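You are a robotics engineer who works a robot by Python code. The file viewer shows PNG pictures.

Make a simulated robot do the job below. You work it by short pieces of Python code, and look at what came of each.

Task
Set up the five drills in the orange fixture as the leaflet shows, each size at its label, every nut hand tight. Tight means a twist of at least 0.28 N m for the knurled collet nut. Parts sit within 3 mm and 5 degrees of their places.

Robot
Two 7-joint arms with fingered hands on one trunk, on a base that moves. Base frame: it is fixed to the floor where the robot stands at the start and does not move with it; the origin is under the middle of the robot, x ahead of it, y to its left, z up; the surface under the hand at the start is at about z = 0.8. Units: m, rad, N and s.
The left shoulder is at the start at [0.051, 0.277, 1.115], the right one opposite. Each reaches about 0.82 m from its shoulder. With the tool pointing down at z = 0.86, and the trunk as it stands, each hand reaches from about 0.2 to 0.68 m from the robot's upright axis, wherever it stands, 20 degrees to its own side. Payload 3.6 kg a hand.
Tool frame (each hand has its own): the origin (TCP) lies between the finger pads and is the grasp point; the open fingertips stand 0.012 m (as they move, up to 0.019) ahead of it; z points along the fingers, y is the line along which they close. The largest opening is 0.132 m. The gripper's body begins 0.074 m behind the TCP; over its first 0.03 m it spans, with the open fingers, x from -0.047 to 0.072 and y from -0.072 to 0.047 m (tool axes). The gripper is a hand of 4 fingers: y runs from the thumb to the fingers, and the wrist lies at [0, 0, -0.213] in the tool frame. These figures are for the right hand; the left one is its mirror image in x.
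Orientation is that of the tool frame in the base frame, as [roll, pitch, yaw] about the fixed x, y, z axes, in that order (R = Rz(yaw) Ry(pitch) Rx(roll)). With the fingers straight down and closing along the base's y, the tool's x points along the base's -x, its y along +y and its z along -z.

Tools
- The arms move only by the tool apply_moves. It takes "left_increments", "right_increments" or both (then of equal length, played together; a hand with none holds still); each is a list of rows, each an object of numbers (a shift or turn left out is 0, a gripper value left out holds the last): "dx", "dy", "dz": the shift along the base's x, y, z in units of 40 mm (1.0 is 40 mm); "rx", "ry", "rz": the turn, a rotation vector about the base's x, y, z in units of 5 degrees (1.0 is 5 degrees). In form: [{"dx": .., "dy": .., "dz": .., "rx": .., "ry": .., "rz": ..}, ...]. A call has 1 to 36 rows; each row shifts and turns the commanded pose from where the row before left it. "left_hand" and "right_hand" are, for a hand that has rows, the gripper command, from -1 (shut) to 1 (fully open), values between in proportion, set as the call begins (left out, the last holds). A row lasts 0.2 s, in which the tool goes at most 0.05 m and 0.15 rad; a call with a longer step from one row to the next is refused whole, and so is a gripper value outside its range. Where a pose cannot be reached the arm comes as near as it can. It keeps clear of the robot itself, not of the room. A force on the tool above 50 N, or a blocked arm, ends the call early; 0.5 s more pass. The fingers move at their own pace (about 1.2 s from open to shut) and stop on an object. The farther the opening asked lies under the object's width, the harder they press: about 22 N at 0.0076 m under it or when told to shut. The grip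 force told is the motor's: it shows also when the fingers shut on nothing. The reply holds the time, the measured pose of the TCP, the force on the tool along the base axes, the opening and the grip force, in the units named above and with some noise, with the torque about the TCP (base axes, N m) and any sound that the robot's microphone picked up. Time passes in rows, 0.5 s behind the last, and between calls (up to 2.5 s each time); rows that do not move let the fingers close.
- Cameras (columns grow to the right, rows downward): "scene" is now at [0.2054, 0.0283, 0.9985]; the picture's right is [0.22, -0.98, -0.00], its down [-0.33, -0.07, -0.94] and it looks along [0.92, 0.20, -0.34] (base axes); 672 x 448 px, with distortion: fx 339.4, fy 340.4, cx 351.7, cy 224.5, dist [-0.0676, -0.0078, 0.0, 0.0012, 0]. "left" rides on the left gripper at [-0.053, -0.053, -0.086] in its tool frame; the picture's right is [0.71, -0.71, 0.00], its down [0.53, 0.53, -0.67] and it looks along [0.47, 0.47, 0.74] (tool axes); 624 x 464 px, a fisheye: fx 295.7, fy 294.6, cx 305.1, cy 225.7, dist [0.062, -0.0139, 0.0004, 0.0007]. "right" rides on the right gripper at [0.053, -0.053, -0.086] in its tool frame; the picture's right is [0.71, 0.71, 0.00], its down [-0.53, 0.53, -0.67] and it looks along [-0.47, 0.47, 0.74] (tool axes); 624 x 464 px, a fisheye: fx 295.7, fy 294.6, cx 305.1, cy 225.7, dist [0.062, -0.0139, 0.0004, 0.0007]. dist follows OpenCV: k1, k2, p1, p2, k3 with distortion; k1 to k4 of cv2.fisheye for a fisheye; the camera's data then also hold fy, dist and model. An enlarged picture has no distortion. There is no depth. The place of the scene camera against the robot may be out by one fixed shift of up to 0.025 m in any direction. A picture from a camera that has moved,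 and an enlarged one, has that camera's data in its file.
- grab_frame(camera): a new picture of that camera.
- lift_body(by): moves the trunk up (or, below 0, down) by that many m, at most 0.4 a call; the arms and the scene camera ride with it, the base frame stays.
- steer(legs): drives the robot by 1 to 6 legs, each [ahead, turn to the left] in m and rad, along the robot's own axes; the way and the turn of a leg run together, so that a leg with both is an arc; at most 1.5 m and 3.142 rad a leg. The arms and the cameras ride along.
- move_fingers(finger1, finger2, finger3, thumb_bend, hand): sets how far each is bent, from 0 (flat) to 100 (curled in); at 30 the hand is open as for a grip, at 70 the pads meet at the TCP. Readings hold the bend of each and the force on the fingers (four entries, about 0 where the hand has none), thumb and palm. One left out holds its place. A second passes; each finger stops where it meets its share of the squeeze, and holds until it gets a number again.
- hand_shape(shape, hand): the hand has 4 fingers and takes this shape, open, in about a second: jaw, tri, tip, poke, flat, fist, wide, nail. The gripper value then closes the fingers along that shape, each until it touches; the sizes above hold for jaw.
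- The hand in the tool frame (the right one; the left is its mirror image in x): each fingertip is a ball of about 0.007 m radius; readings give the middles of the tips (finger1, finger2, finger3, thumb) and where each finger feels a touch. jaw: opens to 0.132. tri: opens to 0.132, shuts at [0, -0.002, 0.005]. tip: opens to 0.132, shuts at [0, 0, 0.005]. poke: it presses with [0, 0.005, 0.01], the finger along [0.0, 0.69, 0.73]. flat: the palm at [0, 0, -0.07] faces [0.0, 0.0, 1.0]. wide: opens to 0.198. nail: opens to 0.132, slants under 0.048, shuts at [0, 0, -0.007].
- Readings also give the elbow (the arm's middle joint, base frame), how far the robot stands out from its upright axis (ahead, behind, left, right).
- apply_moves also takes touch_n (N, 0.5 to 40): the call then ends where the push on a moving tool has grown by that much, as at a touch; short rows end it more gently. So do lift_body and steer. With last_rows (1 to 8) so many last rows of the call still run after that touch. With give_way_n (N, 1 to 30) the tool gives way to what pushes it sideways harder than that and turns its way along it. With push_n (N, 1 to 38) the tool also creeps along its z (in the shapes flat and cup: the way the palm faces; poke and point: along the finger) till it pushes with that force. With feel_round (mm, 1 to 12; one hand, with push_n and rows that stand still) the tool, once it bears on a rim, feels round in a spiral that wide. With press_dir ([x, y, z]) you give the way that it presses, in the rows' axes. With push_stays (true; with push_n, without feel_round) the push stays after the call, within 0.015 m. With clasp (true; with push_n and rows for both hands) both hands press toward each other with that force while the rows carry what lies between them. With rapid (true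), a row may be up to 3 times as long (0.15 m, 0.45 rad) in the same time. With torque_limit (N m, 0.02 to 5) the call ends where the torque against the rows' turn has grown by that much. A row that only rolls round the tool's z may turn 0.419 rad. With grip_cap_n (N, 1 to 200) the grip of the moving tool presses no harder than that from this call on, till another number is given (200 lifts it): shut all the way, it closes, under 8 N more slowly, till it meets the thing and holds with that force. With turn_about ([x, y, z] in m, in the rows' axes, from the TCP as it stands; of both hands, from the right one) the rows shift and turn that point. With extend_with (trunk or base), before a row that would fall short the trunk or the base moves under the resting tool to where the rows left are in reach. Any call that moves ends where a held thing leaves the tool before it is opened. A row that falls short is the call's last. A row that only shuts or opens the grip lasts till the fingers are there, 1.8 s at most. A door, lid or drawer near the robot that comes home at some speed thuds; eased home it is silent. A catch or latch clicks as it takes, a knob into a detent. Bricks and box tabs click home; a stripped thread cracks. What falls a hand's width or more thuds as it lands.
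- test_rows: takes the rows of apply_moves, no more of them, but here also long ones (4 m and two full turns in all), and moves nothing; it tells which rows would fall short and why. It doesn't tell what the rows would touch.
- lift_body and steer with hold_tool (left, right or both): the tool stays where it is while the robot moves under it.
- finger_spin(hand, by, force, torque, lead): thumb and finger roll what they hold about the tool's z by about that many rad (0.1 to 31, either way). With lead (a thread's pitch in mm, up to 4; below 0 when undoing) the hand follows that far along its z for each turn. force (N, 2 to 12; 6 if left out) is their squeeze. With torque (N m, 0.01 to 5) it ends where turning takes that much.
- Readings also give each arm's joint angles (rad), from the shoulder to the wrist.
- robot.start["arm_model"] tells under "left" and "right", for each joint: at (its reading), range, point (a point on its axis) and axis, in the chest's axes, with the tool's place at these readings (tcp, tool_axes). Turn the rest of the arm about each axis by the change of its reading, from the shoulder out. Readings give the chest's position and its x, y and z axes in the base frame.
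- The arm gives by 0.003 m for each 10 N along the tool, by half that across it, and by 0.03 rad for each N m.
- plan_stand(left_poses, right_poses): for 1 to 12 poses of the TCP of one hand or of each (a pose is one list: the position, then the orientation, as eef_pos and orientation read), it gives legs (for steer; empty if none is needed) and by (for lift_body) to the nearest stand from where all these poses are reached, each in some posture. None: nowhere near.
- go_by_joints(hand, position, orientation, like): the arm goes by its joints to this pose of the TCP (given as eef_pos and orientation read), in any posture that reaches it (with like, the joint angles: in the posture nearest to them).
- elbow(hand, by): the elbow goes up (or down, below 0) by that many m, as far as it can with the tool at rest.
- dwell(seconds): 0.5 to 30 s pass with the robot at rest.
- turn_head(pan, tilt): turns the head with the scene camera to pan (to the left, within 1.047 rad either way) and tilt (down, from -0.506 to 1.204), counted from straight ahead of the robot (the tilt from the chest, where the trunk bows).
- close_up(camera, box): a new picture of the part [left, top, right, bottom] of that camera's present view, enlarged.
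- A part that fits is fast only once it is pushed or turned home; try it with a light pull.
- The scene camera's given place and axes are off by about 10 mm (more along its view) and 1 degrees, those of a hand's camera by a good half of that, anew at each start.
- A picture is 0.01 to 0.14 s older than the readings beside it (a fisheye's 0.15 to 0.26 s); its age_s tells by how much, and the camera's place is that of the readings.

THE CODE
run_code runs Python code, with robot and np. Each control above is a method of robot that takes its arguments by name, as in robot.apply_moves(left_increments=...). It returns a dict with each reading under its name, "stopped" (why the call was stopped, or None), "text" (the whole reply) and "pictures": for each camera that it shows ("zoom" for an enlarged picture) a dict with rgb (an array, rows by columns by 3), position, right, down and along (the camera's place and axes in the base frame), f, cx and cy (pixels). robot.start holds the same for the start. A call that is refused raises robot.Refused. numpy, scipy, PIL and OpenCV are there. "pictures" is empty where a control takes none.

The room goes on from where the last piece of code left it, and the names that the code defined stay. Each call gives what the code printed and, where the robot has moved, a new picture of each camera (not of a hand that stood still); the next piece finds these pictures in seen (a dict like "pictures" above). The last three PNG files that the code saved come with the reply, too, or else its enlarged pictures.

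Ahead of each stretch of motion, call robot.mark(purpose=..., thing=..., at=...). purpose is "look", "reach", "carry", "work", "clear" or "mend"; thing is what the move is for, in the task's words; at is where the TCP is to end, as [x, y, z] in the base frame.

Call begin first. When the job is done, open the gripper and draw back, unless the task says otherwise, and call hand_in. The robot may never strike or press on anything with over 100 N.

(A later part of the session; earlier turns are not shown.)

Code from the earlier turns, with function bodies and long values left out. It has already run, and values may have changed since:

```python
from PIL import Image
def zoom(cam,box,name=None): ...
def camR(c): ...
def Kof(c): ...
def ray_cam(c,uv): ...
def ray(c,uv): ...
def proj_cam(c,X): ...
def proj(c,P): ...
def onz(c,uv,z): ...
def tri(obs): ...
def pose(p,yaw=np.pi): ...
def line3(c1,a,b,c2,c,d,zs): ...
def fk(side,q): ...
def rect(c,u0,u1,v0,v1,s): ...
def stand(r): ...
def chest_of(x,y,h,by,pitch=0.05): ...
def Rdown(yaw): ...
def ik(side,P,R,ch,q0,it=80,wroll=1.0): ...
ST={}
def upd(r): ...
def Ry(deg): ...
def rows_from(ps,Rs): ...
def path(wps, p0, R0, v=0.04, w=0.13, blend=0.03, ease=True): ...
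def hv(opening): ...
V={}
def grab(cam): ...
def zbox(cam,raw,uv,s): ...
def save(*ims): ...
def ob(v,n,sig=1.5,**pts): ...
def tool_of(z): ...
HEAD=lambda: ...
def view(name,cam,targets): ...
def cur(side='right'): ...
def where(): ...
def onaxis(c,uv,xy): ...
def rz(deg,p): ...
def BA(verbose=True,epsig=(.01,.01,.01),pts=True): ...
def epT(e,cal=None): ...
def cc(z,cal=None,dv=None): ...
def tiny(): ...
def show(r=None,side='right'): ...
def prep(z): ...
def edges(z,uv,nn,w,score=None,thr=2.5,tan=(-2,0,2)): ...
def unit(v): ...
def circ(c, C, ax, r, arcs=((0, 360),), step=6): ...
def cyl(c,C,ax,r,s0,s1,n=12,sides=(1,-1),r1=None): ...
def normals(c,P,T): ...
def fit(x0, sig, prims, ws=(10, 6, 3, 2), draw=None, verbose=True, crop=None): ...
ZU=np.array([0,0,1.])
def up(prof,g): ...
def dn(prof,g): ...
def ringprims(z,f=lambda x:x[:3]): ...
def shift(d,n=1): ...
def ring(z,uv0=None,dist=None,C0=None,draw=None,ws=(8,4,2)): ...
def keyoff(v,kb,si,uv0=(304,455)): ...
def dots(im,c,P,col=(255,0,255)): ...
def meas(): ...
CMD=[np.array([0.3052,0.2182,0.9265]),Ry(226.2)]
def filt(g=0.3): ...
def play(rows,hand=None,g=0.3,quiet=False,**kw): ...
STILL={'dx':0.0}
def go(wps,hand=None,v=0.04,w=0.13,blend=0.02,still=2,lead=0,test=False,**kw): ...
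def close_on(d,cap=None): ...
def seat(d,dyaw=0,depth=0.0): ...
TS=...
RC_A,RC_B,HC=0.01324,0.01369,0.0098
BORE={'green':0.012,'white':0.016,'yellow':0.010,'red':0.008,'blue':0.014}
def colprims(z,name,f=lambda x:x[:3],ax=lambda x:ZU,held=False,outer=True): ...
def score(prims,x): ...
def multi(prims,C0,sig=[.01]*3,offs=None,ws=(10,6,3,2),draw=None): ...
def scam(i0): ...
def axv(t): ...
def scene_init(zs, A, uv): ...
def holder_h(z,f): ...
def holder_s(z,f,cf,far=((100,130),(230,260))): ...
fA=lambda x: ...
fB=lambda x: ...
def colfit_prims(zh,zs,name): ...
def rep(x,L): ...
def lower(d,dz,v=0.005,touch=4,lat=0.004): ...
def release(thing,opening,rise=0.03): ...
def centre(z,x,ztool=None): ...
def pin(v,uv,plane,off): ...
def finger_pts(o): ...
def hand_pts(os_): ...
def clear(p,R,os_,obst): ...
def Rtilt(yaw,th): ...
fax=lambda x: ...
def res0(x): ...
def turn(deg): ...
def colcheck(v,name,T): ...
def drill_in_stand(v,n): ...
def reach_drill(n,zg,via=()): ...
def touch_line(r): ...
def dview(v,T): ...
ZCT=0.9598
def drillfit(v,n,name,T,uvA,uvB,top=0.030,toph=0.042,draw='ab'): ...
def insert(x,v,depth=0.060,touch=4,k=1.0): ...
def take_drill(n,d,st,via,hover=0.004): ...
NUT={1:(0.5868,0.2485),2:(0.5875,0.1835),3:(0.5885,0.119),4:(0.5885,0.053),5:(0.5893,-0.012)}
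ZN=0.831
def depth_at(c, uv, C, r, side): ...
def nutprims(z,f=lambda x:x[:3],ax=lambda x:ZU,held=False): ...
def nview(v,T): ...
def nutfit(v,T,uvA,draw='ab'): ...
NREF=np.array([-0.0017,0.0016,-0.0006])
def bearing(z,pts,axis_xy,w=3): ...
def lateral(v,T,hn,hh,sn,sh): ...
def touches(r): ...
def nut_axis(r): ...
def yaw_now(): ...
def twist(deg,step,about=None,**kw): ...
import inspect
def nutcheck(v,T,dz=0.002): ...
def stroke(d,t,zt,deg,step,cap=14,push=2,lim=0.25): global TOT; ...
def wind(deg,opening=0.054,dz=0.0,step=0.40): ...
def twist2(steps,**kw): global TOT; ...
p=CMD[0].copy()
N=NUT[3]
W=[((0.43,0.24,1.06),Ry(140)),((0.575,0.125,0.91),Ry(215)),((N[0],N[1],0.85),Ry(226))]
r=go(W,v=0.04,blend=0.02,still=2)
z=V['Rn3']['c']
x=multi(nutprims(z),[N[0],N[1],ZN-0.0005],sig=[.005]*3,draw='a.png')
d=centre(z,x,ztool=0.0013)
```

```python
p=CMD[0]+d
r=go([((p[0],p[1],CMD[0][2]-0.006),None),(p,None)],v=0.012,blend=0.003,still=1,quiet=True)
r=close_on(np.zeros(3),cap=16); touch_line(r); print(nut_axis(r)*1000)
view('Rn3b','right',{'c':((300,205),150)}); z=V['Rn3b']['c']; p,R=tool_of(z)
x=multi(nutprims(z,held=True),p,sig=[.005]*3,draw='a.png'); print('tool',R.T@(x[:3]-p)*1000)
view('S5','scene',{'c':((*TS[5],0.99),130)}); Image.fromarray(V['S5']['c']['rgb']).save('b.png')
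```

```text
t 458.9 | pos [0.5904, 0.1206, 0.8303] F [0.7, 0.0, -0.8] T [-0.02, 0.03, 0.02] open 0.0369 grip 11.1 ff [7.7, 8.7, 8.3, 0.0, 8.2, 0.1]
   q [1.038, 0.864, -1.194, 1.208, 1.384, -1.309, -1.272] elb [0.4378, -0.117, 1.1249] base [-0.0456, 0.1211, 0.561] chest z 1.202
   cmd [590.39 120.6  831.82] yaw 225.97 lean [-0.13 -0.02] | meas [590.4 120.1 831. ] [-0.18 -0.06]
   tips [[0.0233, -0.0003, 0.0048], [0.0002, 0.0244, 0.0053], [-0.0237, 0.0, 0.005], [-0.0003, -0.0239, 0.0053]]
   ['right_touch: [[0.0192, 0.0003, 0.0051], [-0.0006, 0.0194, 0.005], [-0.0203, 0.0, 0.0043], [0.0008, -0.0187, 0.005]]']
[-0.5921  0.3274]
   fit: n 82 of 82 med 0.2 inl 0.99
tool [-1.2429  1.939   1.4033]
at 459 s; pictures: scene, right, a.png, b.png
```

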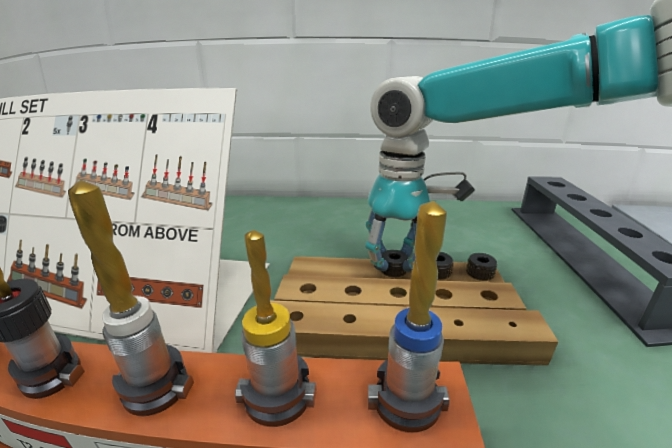

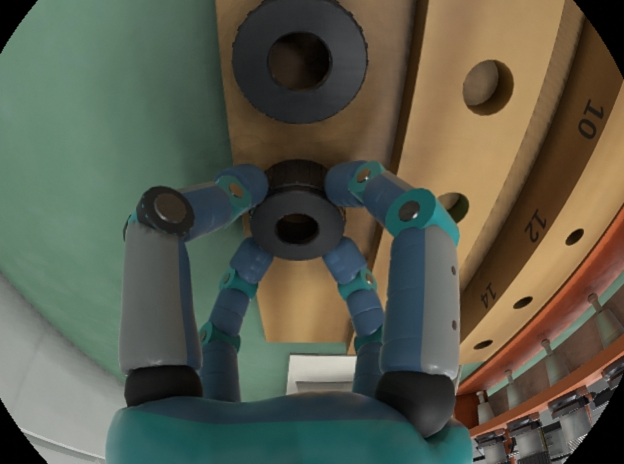

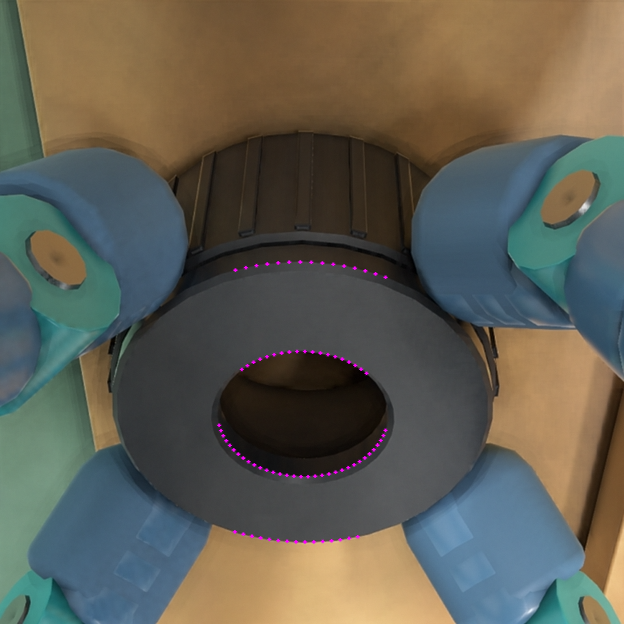

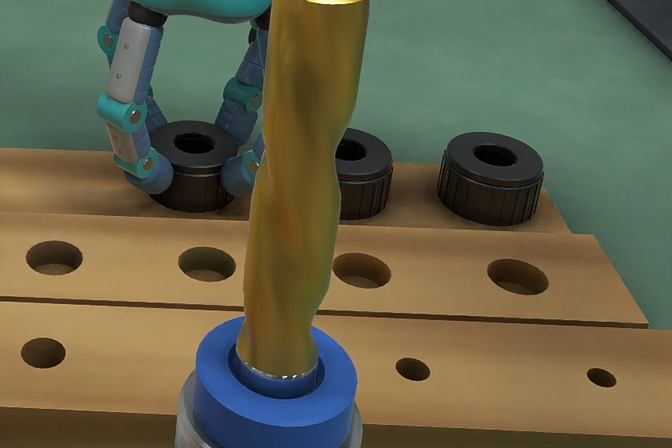

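```python
p=CMD[0].copy(); T=TS[5]+[0.0012,0.0015]
robot.mark(purpose='carry',thing='collet nut for T5',at=[T[0],T[1],0.968])
W=[((p[0],p[1],0.865),None),((0.55,0.122,0.94),Ry(245)),((0.40,0.13,1.075),Ry(300)),((T[0],T[1],1.080),Ry(323)),((T[0],T[1],1.069),Ry(325))]
go(W,v=0.04,blend=0.015,test=True)
r=go(W,hand=-1,lead=1,v=0.04,blend=0.015,still=2); touch_line(r); print(ST["right joints allow a turn about the tool's z of"])
view('Rt5a','right',{'c':((300,175),190)}); view('St5a','scene',{'c':((*T,1.04),150)}); save(V['Rt5a']['c'],V['St5a']['c'])
```

```text
17 rows: every row is in reach
t 463.0 | pos [0.3103, 0.1322, 1.0681] F [-0.4, -0.5, -1.9] T [0.03, -0.01, 0.0] open 0.037 grip 16.4 ff [13.7, 14.1, 14.1, 0.0, 14.6, 0.0]
   q [1.414, 1.031, -0.997, 2.335, 1.791, -1.686, -1.92] elb [0.4511, -0.1188, 1.247] base [-0.0456, 0.121, 0.561] chest z 1.1957
   cmd [ 309.62  131.67 1069.11] yaw 325.01 lean [-0.02 -0.01] | meas [ 310.1  132.3 1069.4] [-0.05 -0.03]
   ['right_touch: [[0.0195, -0.0005, 0.004], [-0.0004, 0.0197, 0.0046], [-0.0198, -0.0008, 0.0054], [-0.0004, -0.0204, 0.0041]]']
[5.061, -1.047]
at 463 s; pictures: scene, right, a.png, b.png
```

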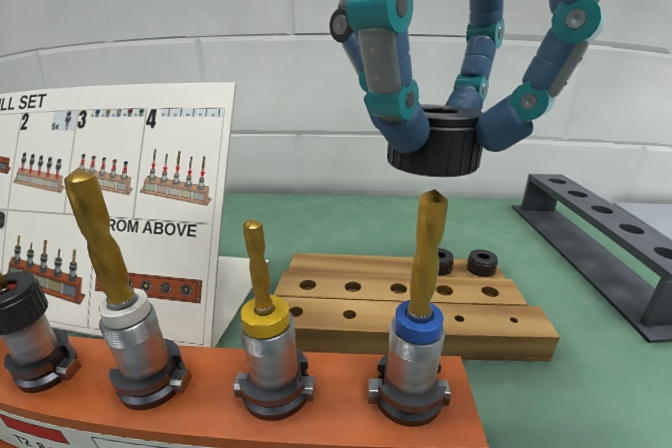

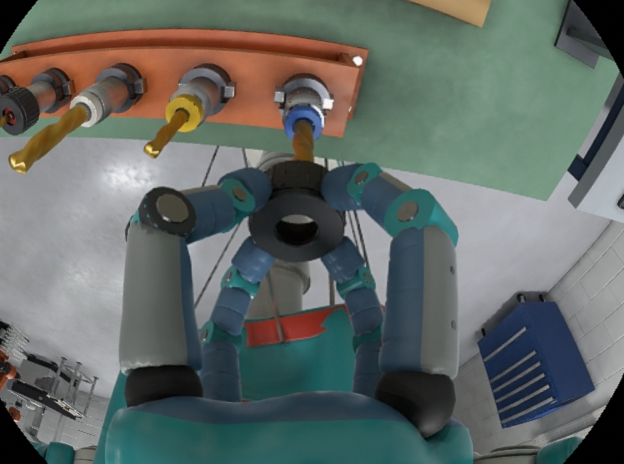

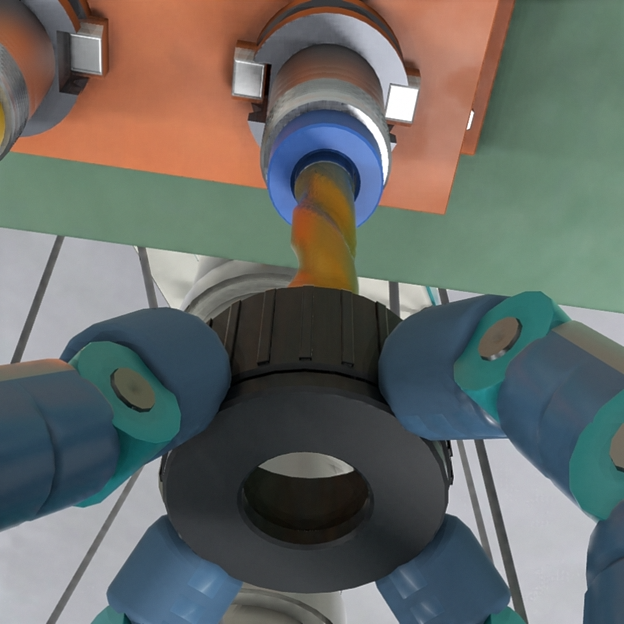

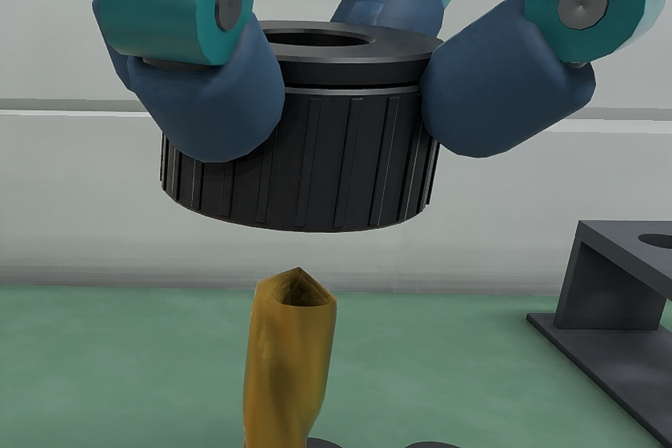

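```python
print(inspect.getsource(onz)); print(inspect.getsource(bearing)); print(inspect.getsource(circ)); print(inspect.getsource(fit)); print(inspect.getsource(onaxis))
z=V['Rt5a']['c']; c=cc(z); p,R=tool_of(z)
xn=multi(nutprims(z,held=True),p,sig=[.005]*3); print('nut',xn*1000,'tool',R.T@(xn-p)*1000)
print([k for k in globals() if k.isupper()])
```

```text
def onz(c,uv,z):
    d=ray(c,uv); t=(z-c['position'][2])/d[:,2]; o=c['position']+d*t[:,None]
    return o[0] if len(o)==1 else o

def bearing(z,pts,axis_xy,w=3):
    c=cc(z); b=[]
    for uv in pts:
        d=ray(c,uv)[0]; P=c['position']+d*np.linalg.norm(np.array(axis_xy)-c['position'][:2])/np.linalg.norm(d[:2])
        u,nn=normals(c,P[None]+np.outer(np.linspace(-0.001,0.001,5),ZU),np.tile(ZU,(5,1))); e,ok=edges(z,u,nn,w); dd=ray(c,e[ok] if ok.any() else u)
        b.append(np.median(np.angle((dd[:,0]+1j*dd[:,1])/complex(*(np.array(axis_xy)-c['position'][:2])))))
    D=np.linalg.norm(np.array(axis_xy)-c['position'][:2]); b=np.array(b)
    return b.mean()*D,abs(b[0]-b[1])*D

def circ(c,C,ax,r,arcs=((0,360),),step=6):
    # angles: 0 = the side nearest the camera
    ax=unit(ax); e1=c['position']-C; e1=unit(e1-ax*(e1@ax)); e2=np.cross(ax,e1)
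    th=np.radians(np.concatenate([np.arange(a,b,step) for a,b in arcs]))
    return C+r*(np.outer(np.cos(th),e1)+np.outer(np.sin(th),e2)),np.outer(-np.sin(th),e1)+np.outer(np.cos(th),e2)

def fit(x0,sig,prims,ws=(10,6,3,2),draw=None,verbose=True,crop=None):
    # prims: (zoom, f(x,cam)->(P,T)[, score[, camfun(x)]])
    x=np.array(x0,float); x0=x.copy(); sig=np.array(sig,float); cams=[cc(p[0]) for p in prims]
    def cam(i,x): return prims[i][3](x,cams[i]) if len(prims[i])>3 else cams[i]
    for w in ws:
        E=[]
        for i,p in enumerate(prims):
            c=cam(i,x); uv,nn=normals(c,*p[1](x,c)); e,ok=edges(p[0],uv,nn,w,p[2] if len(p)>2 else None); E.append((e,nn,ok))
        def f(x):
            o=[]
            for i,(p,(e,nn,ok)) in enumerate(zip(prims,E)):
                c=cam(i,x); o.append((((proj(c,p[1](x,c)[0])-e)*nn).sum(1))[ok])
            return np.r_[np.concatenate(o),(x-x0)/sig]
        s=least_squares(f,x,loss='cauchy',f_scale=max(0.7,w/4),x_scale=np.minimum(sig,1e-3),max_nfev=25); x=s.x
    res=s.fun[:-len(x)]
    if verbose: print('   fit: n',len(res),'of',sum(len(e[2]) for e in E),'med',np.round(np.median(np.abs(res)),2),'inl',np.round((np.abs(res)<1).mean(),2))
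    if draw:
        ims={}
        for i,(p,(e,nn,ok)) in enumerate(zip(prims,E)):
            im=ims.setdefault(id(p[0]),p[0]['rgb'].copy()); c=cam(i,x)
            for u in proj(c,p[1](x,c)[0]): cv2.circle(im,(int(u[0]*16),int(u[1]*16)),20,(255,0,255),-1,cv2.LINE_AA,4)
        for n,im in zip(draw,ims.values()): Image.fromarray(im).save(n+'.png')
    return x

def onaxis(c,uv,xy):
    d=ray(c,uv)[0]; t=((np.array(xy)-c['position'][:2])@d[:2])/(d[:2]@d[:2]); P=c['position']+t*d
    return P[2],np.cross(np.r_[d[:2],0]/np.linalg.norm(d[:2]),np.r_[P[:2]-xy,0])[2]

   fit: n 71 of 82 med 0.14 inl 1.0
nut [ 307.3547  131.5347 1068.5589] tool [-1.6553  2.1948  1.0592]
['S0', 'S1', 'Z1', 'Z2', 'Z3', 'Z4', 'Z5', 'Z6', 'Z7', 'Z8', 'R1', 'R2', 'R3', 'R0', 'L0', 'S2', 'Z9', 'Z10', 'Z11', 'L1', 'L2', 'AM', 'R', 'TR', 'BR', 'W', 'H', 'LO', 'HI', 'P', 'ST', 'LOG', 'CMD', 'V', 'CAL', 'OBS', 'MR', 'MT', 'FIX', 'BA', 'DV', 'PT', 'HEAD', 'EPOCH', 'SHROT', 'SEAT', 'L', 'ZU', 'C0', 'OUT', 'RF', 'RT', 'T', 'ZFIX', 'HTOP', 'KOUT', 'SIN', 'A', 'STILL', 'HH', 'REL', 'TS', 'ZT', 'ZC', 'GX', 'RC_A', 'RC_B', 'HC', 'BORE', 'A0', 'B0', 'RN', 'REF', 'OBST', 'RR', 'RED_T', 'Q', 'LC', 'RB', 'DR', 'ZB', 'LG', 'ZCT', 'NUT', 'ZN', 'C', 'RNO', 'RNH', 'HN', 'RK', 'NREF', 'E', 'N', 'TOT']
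at 463 s; pictures: none, as the robot has not moved
```

```python
print(RC_A,RC_B,BORE,ZCT,NREF)
def colfit(z,T,zc=0.9595,draw='a'):
    pr=[(z,lambda x,c:circ(c,np.array([x[0],x[1],zc]),ZU,x[2],arcs=((-135,136),),step=5))]
    best=None
    for dx in(-0.002,0,0.002):
        for dy in(-0.002,0,0.002):
            x=fit([T[0]+dx,T[1]+dy,0.0137],[.005,.005,.001],pr,verbose=False); s=score(pr,x)
            if best is None or s>best[0]: best=(s,x)
    return fit(best[1],[.005,.005,.001],pr,ws=(2,),draw=draw)
xc=colfit(z,xn[:2]); print('collet',xc*1000,'need',(xc[:2]-xn[:2])*1000)
s=V['St5a']['c']; bn,wn=bearing(s,[(161,180),(431,200)],T); bt,wt=bearing(s,[(254,295),(336,312)],T)
u=unit(T-cc(s)['position'][:2]); print('scene: tip-nut lateral',(bt-bn)*1000,'along',[-u[1],u[0]],'widths',wn*1000,wt*1000)
```

```text
0.01324 0.01369 {'green': 0.012, 'white': 0.016, 'yellow': 0.01, 'red': 0.008, 'blue': 0.014} 0.9598 [-0.0017  0.0016 -0.0006]
   fit: n 55 of 55 med 0.07 inl 0.95
collet [307.2494 129.5353  13.6836] need [-0.1053 -1.9993]
scene: tip-nut lateral -2.77161453219423 along [np.float64(0.2238157781577104), np.float64(0.9746314675033115)] widths 41.32988236996554 13.477502666880596
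at 463 s; pictures: a.png
```

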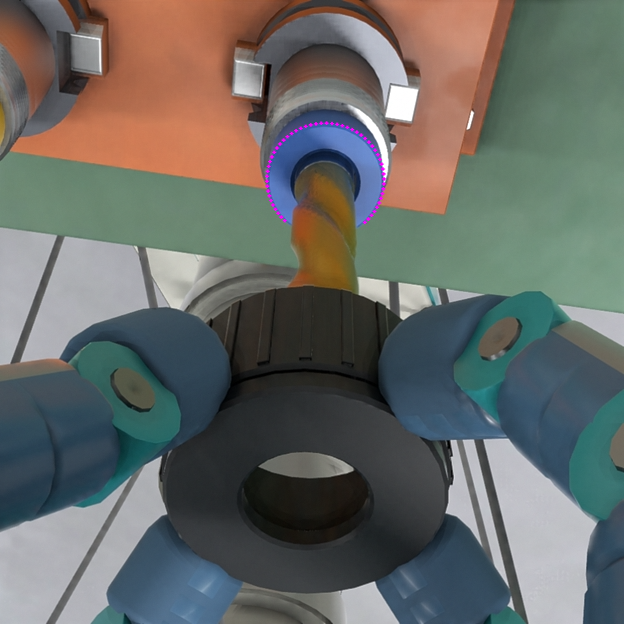

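```python
p=CMD[0]+[-0.0004,-0.0024,0]
r=go([((p[0],p[1],1.061),Ry(327)),((p[0],p[1],0.9868),Ry(5))],v=0.007,blend=0.002,still=2,touch_n=3); touch_line(r)
nview('t5b',TS[5])
```

```text
t 467.2 | pos [0.3096, 0.131, 0.9849] F [1.2, -0.4, -0.9] T [0.03, 0.01, 0.03] open 0.037 grip 15.9 ff [13.7, 14.1, 14.1, 0.1, 14.6, 0.0]
   q [1.227, 0.984, -1.114, 2.375, 1.518, -1.62, -2.615] elb [0.4522, -0.1233, 1.185] base [-0.0456, 0.1211, 0.561] chest z 1.1957
   cmd [309.32 129.66 986.67] yaw 4.99 lean [-0.01  0.04] | meas [309.5 130.6 986.4] [-0.05  0.14]
   ['right_touch: [[0.0201, -0.0001, 0.0041], [0.0, 0.02, 0.0052], [-0.0193, 0.0001, 0.0051], [0.0006, -0.0199, 0.0039]]']
at 467 s; pictures: scene, right, a.png, b.png
```

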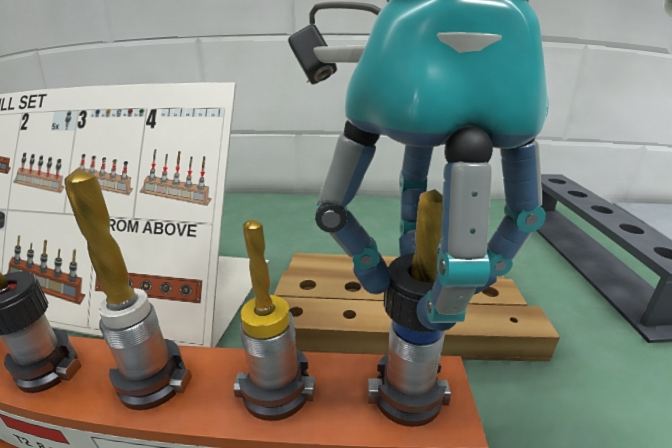

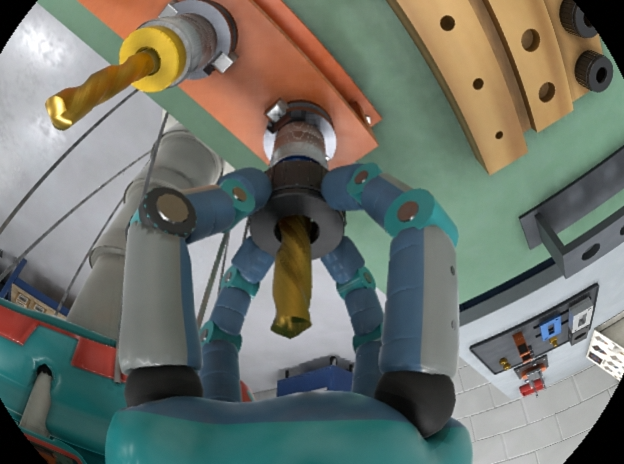

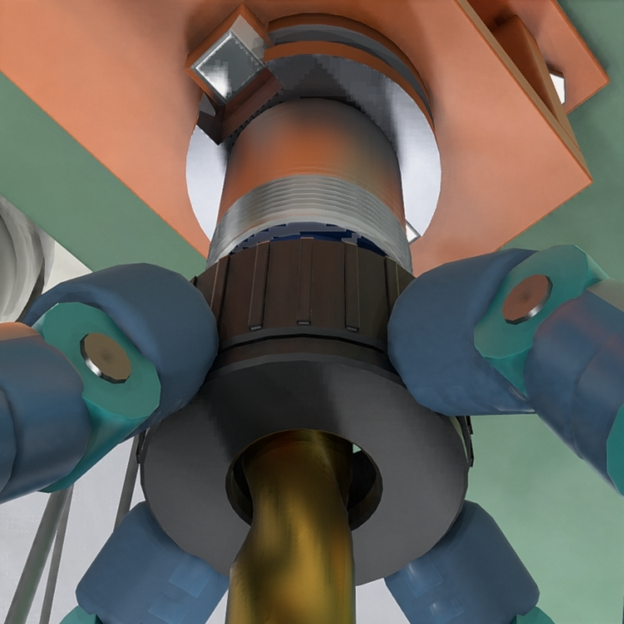

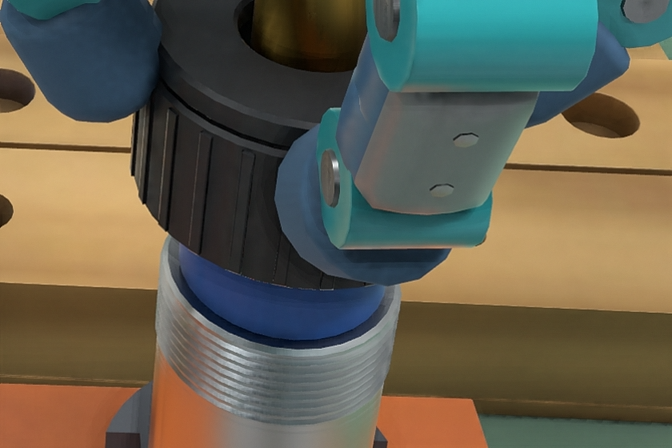

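```python
r=lower(np.array([-0.0007,-0.0002]),-0.023,v=0.005,touch=3.5); touch_line(r)
nview('t5c',TS[5])
view('S5p','scene',{'c':((*TS[5],1.035),110)}); Image.fromarray(V['S5p']['c']['rgb']).save('c.png')
```

```text
t 469.1 | pos [0.3086, 0.1315, 0.9683] F [1.1, 1.3, 1.3] T [0.04, 0.03, 0.03] open 0.0374 grip 16.0 ff [14.4, 14.4, 14.9, 0.0, 15.2, 0.0]
   q [1.19, 0.972, -1.147, 2.372, 1.456, -1.602, -2.618] elb [0.4472, -0.1232, 1.1751] base [-0.0456, 0.1211, 0.561] chest z 1.1957
   >> ["stopped in row 7 (right hand): the force on the tool changed by as much as was asked; the commanded pose now lies on the row's line, as far along as the tool got"]
   cmd [308.6  129.87 968.58] yaw 4.99 lean [-0.02  0.1 ] | meas [308.6 130.8 968.6] [-0.04  0.23]
   ['right_touch: [[0.0196, 0.0003, 0.0044], [-0.0004, 0.0195, 0.0048], [-0.0201, -0.0006, 0.0041], [-0.0002, -0.0211, 0.0037]]']
at 469 s; pictures: scene, right, a.png, b.png, c.png
```

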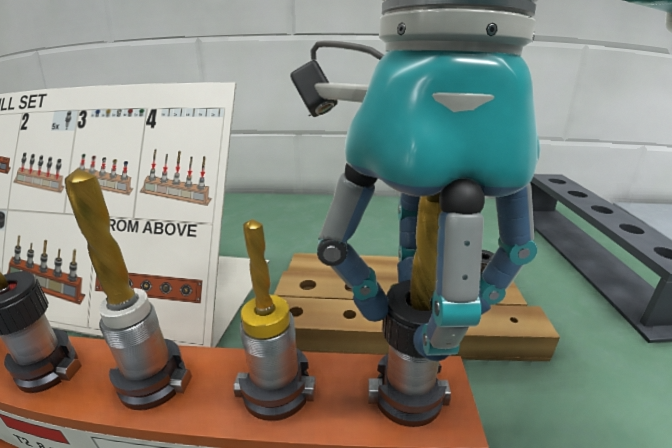

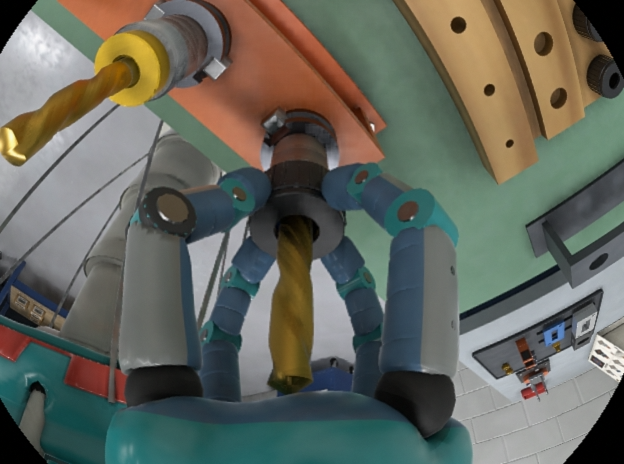

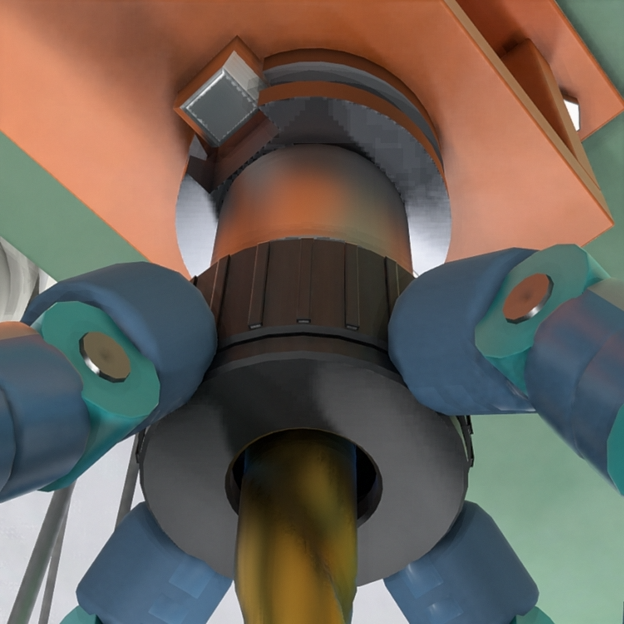

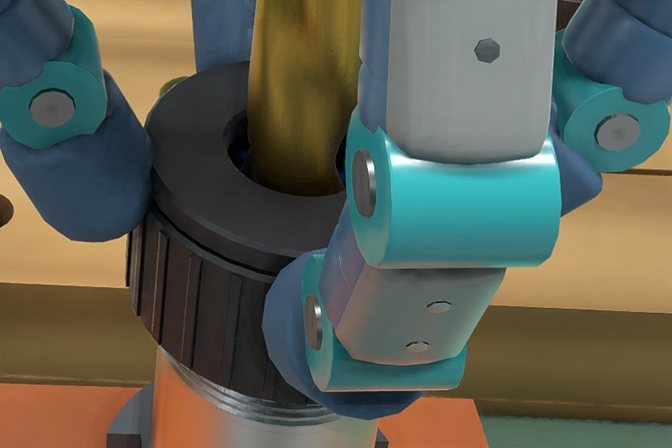

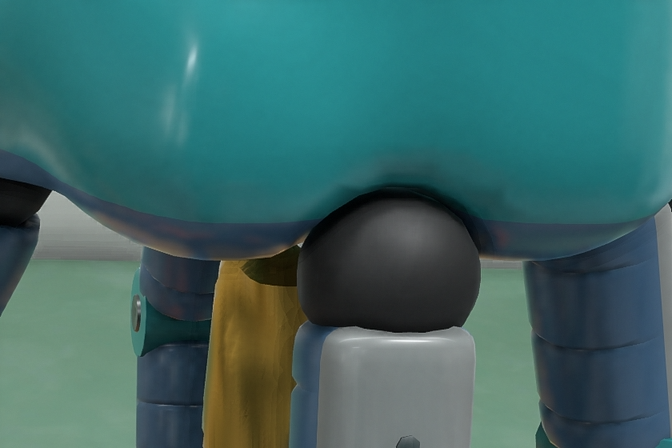

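```python
robot.mark(purpose='work',thing='collet nut on T5',at=[0.3086,0.1305,0.964])
r=upd(robot.elbow(hand='right',by=0.075)); show(r); filt(0.3)
TOT=0
t=robot.test_rows(right_increments=[dict(rz=-300/30/5)]*30); print(t['text'].split('\n')[0])
if t['text'].startswith('every row'):
    r=twist2([np.radians(302)/26]*26,push_n=4,torque_limit=0.25); touch_line(r)
nview('t5d',TS[5])
```

```text
t 470.3 | pos [0.3086, 0.1315, 0.9683] F [0.8, 2.1, 0.1] T [0.01, 0.01, 0.0] open 0.0374 grip 16.5 ff [14.4, 14.3, 14.8, 0.1, 15.3, 0.0]
   q [1.485, 1.038, -1.473, 2.377, 1.518, -1.342, -2.595] elb [0.4519, -0.1136, 1.2459] base [-0.0456, 0.1211, 0.561] chest z 1.1945
every row is in reach
t 476.0 | pos [0.3079, 0.1317, 0.9643] F [1.3, 3.0, 1.3] T [-0.03, -0.03, 0.03] open 0.037 grip 16.9 ff [14.8, 13.7, 14.7, 0.1, 15.1, 0.0]
   q [1.302, 1.007, -1.274, 2.372, 1.482, -1.497, 2.669] elb [0.4498, -0.1223, 1.2041] base [-0.0456, 0.1211, 0.561] chest z 1.1946
   turned -302.0 TOT 302 yaw 62.6 dz -2.74 meas [307.8 130.3 965.8]
   ['right_touch: [[0.0206, 0.0003, 0.0036], [-0.0003, 0.0203, 0.005], [-0.0203, -0.0002, 0.0043], [0.0003, -0.02, 0.0045]]']
at 476 s; pictures: scene, right, a.png, b.png
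```

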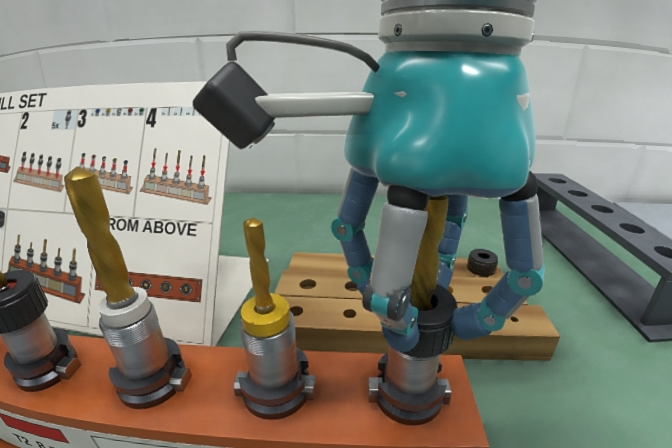

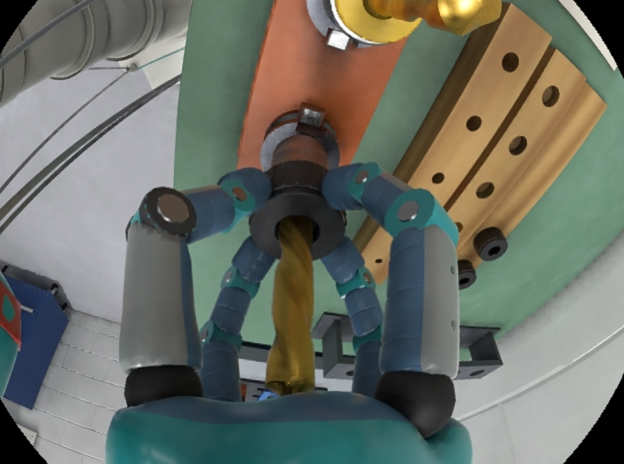

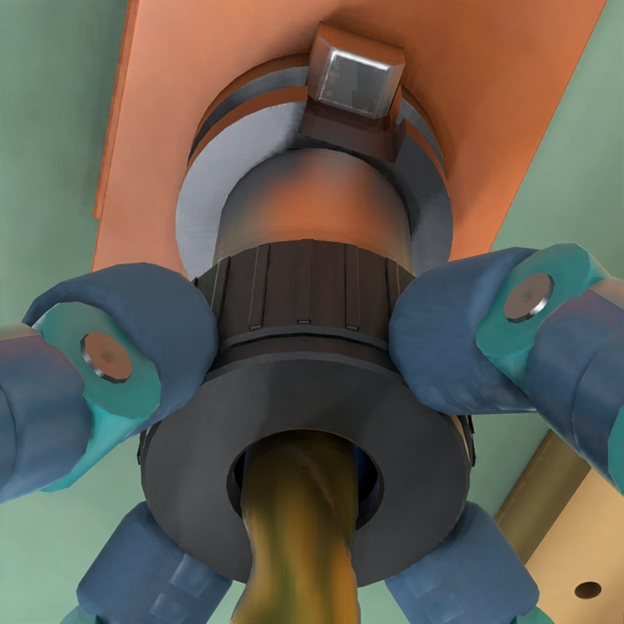

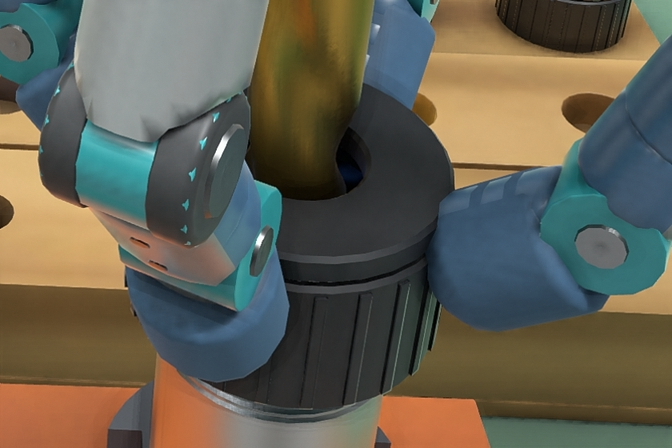

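```python
r=wind(302,dz=0.0015); d,t=nutcheck('t5e',TS[5],dz=0)
```

```text
t 480.5 | pos [0.3076, 0.1312, 0.9647] F [-1.1, -0.5, 0.2] T [-0.03, 0.02, 0.03] open 0.0548 grip 0.1 ff [0.0, 0.1, 0.0, 0.1, 0.1, 0.0]
   q [1.403, 1.028, -1.396, 2.377, 1.492, -1.4, -2.597] elb [0.4498, -0.1178, 1.2266] base [-0.0456, 0.1211, 0.561] chest z 1.1967
   cmd [308.34 130.19 967.34] yaw 4.87 lean [-0.17  0.06] | meas [308.1 129.6 966.4] [-0.13  0.35]
   fit: n 56 of 98 med 0.4 inl 0.95
[307.5296 126.3399 966.4344] tool [-1.1337  1.6034  0.572 ]
corr [-0.0247 -0.1059 -0.0005]
at 481 s; pictures: scene, right, a.png, b.png
```

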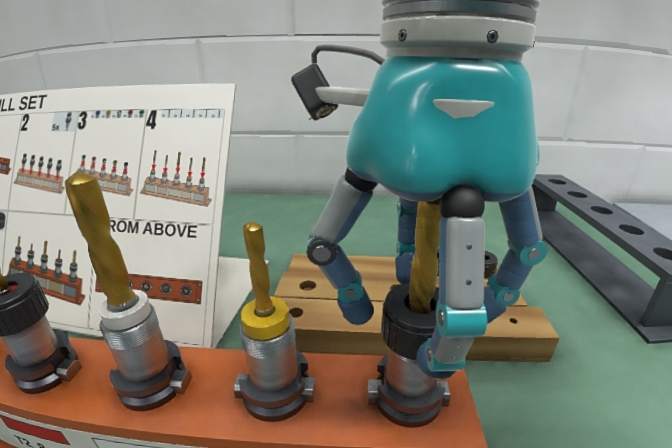

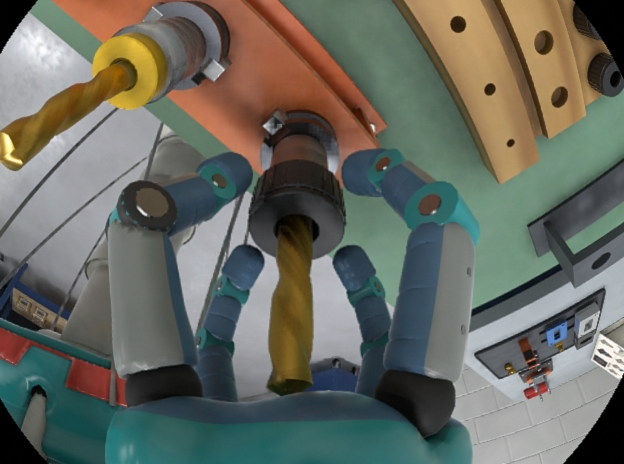

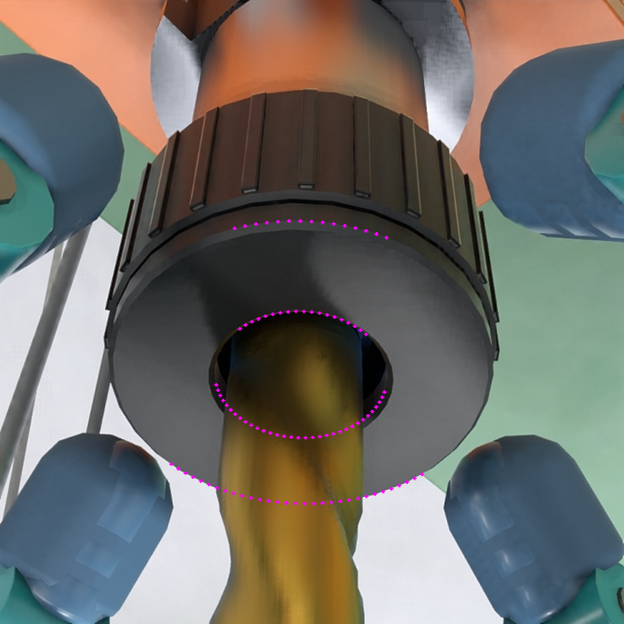

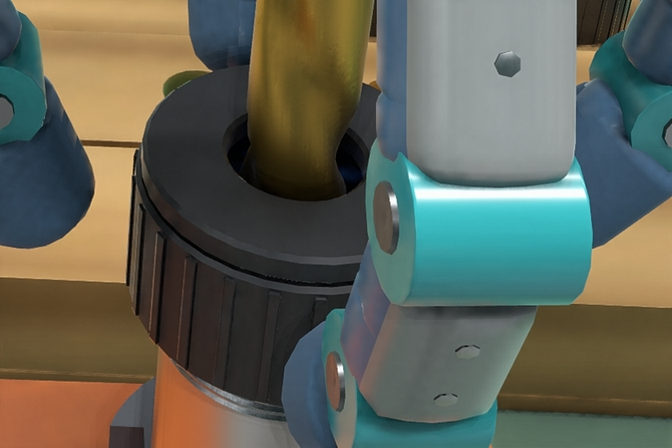

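```python
r=stroke(d*0,t,t[2],300,0.25); touch_line(r); tiny()
```

```text
t 481.8 | pos [0.3074, 0.1313, 0.9648] F [-0.9, 0.2, 0.4] T [0.02, -0.02, 0.0] open 0.0368 grip 13.7 ff [3.9, 5.1, 4.3, 0.1, 4.7, 0.0]
   q [1.405, 1.028, -1.396, 2.377, 1.492, -1.4, -2.594] elb [0.4498, -0.1178, 1.2266] base [-0.0456, 0.121, 0.561] chest z 1.1967
   cmd [308.18 130.05 967.07] yaw 4.86 lean [-0.15  0.16] | meas [307.8 129.7 966.5] [-0.11  0.38]
   tips [[0.0258, -0.0003, 0.0047], [-0.0004, 0.0249, 0.0046], [-0.0238, -0.0004, 0.0054], [-0.0009, -0.0254, 0.0051]]
   axis [ 1.0886 -0.1791]
t 486.5 | pos [0.3077, 0.1298, 0.9638] F [0.7, -1.5, 1.8] T [0.0, 0.0, 0.05] open 0.0369 grip 14.1 ff [11.6, 13.7, 11.5, 0.0, 12.5, 0.0]
   q [1.199, 0.974, -1.171, 2.365, 1.452, -1.587, 2.621] elb [0.4485, -0.1226, 1.1783] base [-0.0456, 0.1211, 0.561] chest z 1.1967
   turned -300 yaw 64.7 dz -1.25 meas [308.4 130.  965.2] cmd [308.3 130.  965.2]
   TOT 602.0
   ['right_touch: [[0.0205, 0.0004, 0.0029], [0.0006, 0.0205, 0.0049], [-0.0201, -0.0004, 0.0046], [0.0005, -0.02, 0.0058]]']
at 486 s; pictures: scene, right, t.png
```

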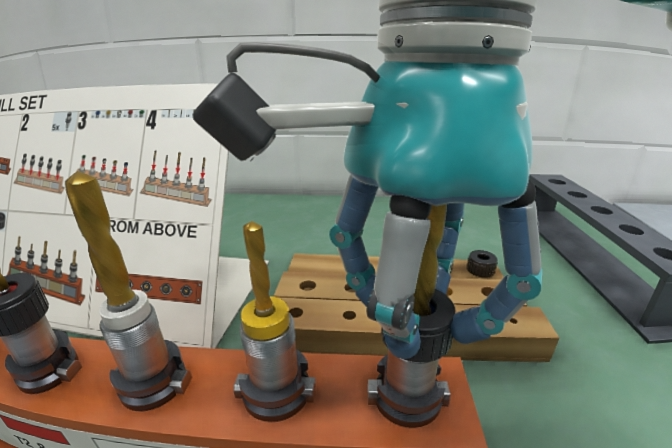

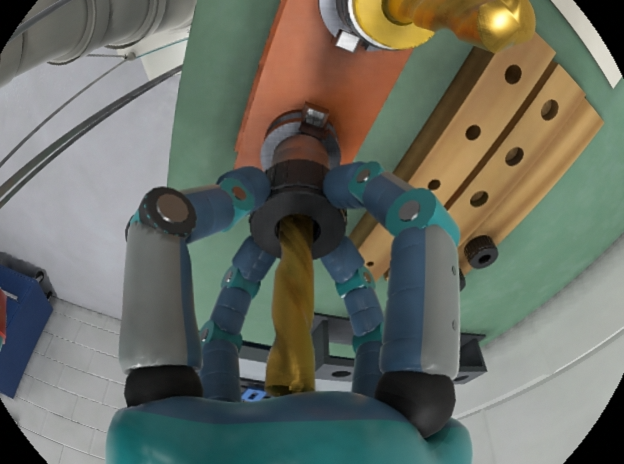

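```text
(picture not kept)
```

```python
r=wind(300,dz=0.001); d,t=nutcheck('t5f',TS[5],dz=0)
r=stroke(d,t,0.0008,300,0.25); touch_line(r); tiny()
```

```text
t 491.2 | pos [0.3083, 0.1285, 0.9651] F [0.1, 0.7, 0.4] T [-0.05, 0.0, 0.03] open 0.0544 grip 0.0 ff [0.0, 0.0, 0.0, 0.0, 0.0, 0.0]
   q [1.344, 1.016, -1.328, 2.368, 1.491, -1.457, -2.604] elb [0.4515, -0.1198, 1.2133] base [-0.0456, 0.1211, 0.561] chest z 1.1956
   cmd [308.25 130.04 966.2 ] yaw 4.81 lean [-0.22 -0.06] | meas [307.8 128.8 965.6] [-0.38 -0.16]
   fit: n 54 of 98 med 0.4 inl 0.89
[306.9216 128.3711 964.3024] tool [-0.4923  0.7193  0.8018]
corr [ 0.5415  0.828  -0.0049]
t 492.8 | pos [0.31, 0.1303, 0.9652] F [0.5, 1.4, -0.3] T [-0.01, 0.01, -0.03] open 0.0354 grip 9.7 ff [8.0, 9.4, 9.1, 0.1, 9.2, 0.0]
   q [1.344, 1.014, -1.328, 2.365, 1.489, -1.457, -2.604] elb [0.4526, -0.1166, 1.2146] base [-0.0456, 0.1211, 0.561] chest z 1.1956
   cmd [308.97 130.68 965.91] yaw 4.76 lean [-0.26 -0.09] | meas [309.8 130.8 965.2] [-0.33 -0.15]
   tips [[0.023, 0.0009, 0.0051], [0.0001, 0.0249, 0.0053], [-0.0244, 0.0001, 0.0041], [-0.0002, -0.0241, 0.0048]]
   axis [-0.6951  0.1181]
Traceback (most recent call last):
  File "code170", line 2, in <module>
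    r=stroke(d,t,0.0008,300,0.25); touch_line(r); tiny()
  File "code152", line 6, in stroke
    assert ST['right_grip_force']>0.7*cap
           ^^^^^^^^^^^^^^^^^^^^^^^^^^^^^^
AssertionError
at 493 s; pictures: scene, right, a.png, b.png
```

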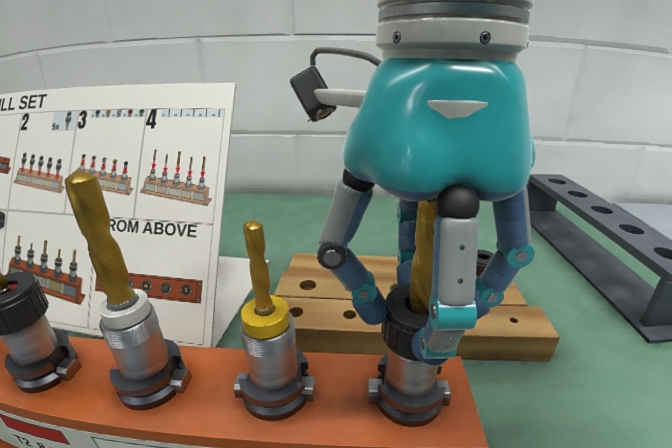

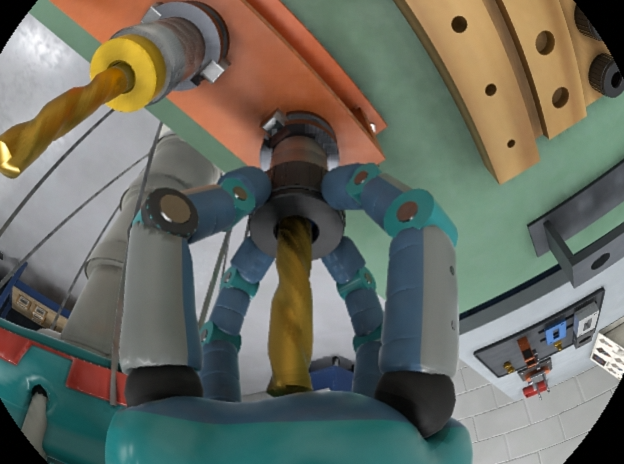

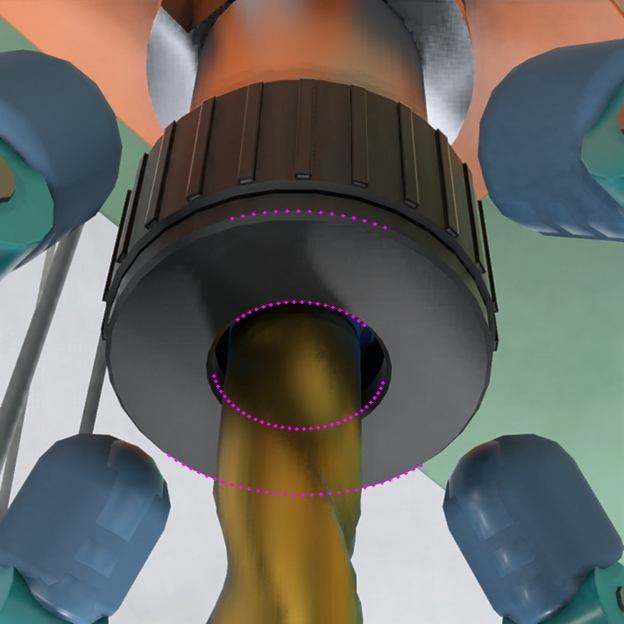

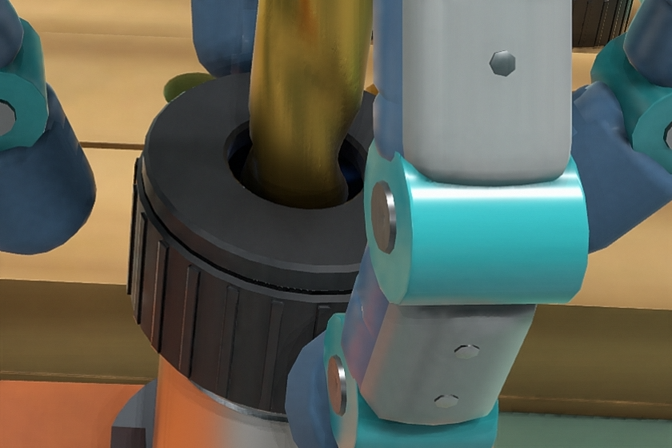

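```python
def stroke(d,t,zt,deg,step,cap=14,push=2,lim=0.25):
    dd=np.array([0.7*d[0],0.7*d[1],0 if zt is None else zt-t[2]])
    assert np.linalg.norm(dd)<0.005, dd
    r=close_on(dd,cap=cap); print('   axis',nut_axis(r)*1000)
    assert ST['right_grip_force']>6 and sorted(ST['right_finger forces'])[-4]>2
    n=int(np.ceil(np.radians(deg)/step)); kw=dict(torque_limit=lim)
    if push: kw['push_n']=push
    return twist2([np.radians(deg)/n]*n,**kw)
r=twist2([np.radians(300)/21]*21,push_n=2,torque_limit=0.25); touch_line(r)
if not r['stopped'] and ST['right_finger forces'][-1]<0.5:
    r=wind(300,dz=0.001); d,t=nutcheck('t5g',TS[5],dz=0)
```

```text
t 497.5 | pos [0.309, 0.1312, 0.9629] F [-1.9, 1.6, 1.2] T [-0.04, 0.04, 0.04] open 0.0365 grip 14.1 ff [12.2, 12.4, 13.8, 0.0, 14.0, 0.0]
   q [1.136, 0.942, -1.101, 2.363, 1.431, -1.655, 2.618] elb [0.4464, -0.1229, 1.1566] base [-0.0456, 0.1211, 0.561] chest z 1.1956
   turned -300.0 TOT 902 yaw 64.7 dz -1.73 meas [308.7 131.2 963.5]
   ['right_touch: [[0.0193, 0.0002, 0.004], [0.0, 0.02, 0.0057], [-0.0207, 0.0004, 0.0047], [0.0, -0.0194, 0.005]]']
t 502.0 | pos [0.3093, 0.1306, 0.9644] F [-0.6, -0.9, 0.1] T [0.03, -0.02, 0.0] open 0.0539 grip 0.0 ff [0.0, 0.1, 0.0, 0.1, 0.0, 0.1]
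   q [1.306, 0.997, -1.285, 2.365, 1.473, -1.503, -2.595] elb [0.4523, -0.1158, 1.2062] base [-0.0456, 0.1211, 0.561] chest z 1.196
   cmd [308.88 130.83 964.5 ] yaw 4.73 lean [-0.05 -0.23] | meas [309.2 130.2 965.2] [ 0.14 -0.36]
   fit: n 55 of 98 med 0.38 inl 0.93
[307.4944 127.9543 964.2898] tool [-1.7624  1.8016  0.7072]
corr [-0.6355 -0.3548  0.0004]
at 502 s; pictures: scene, right, a.png, b.png
```

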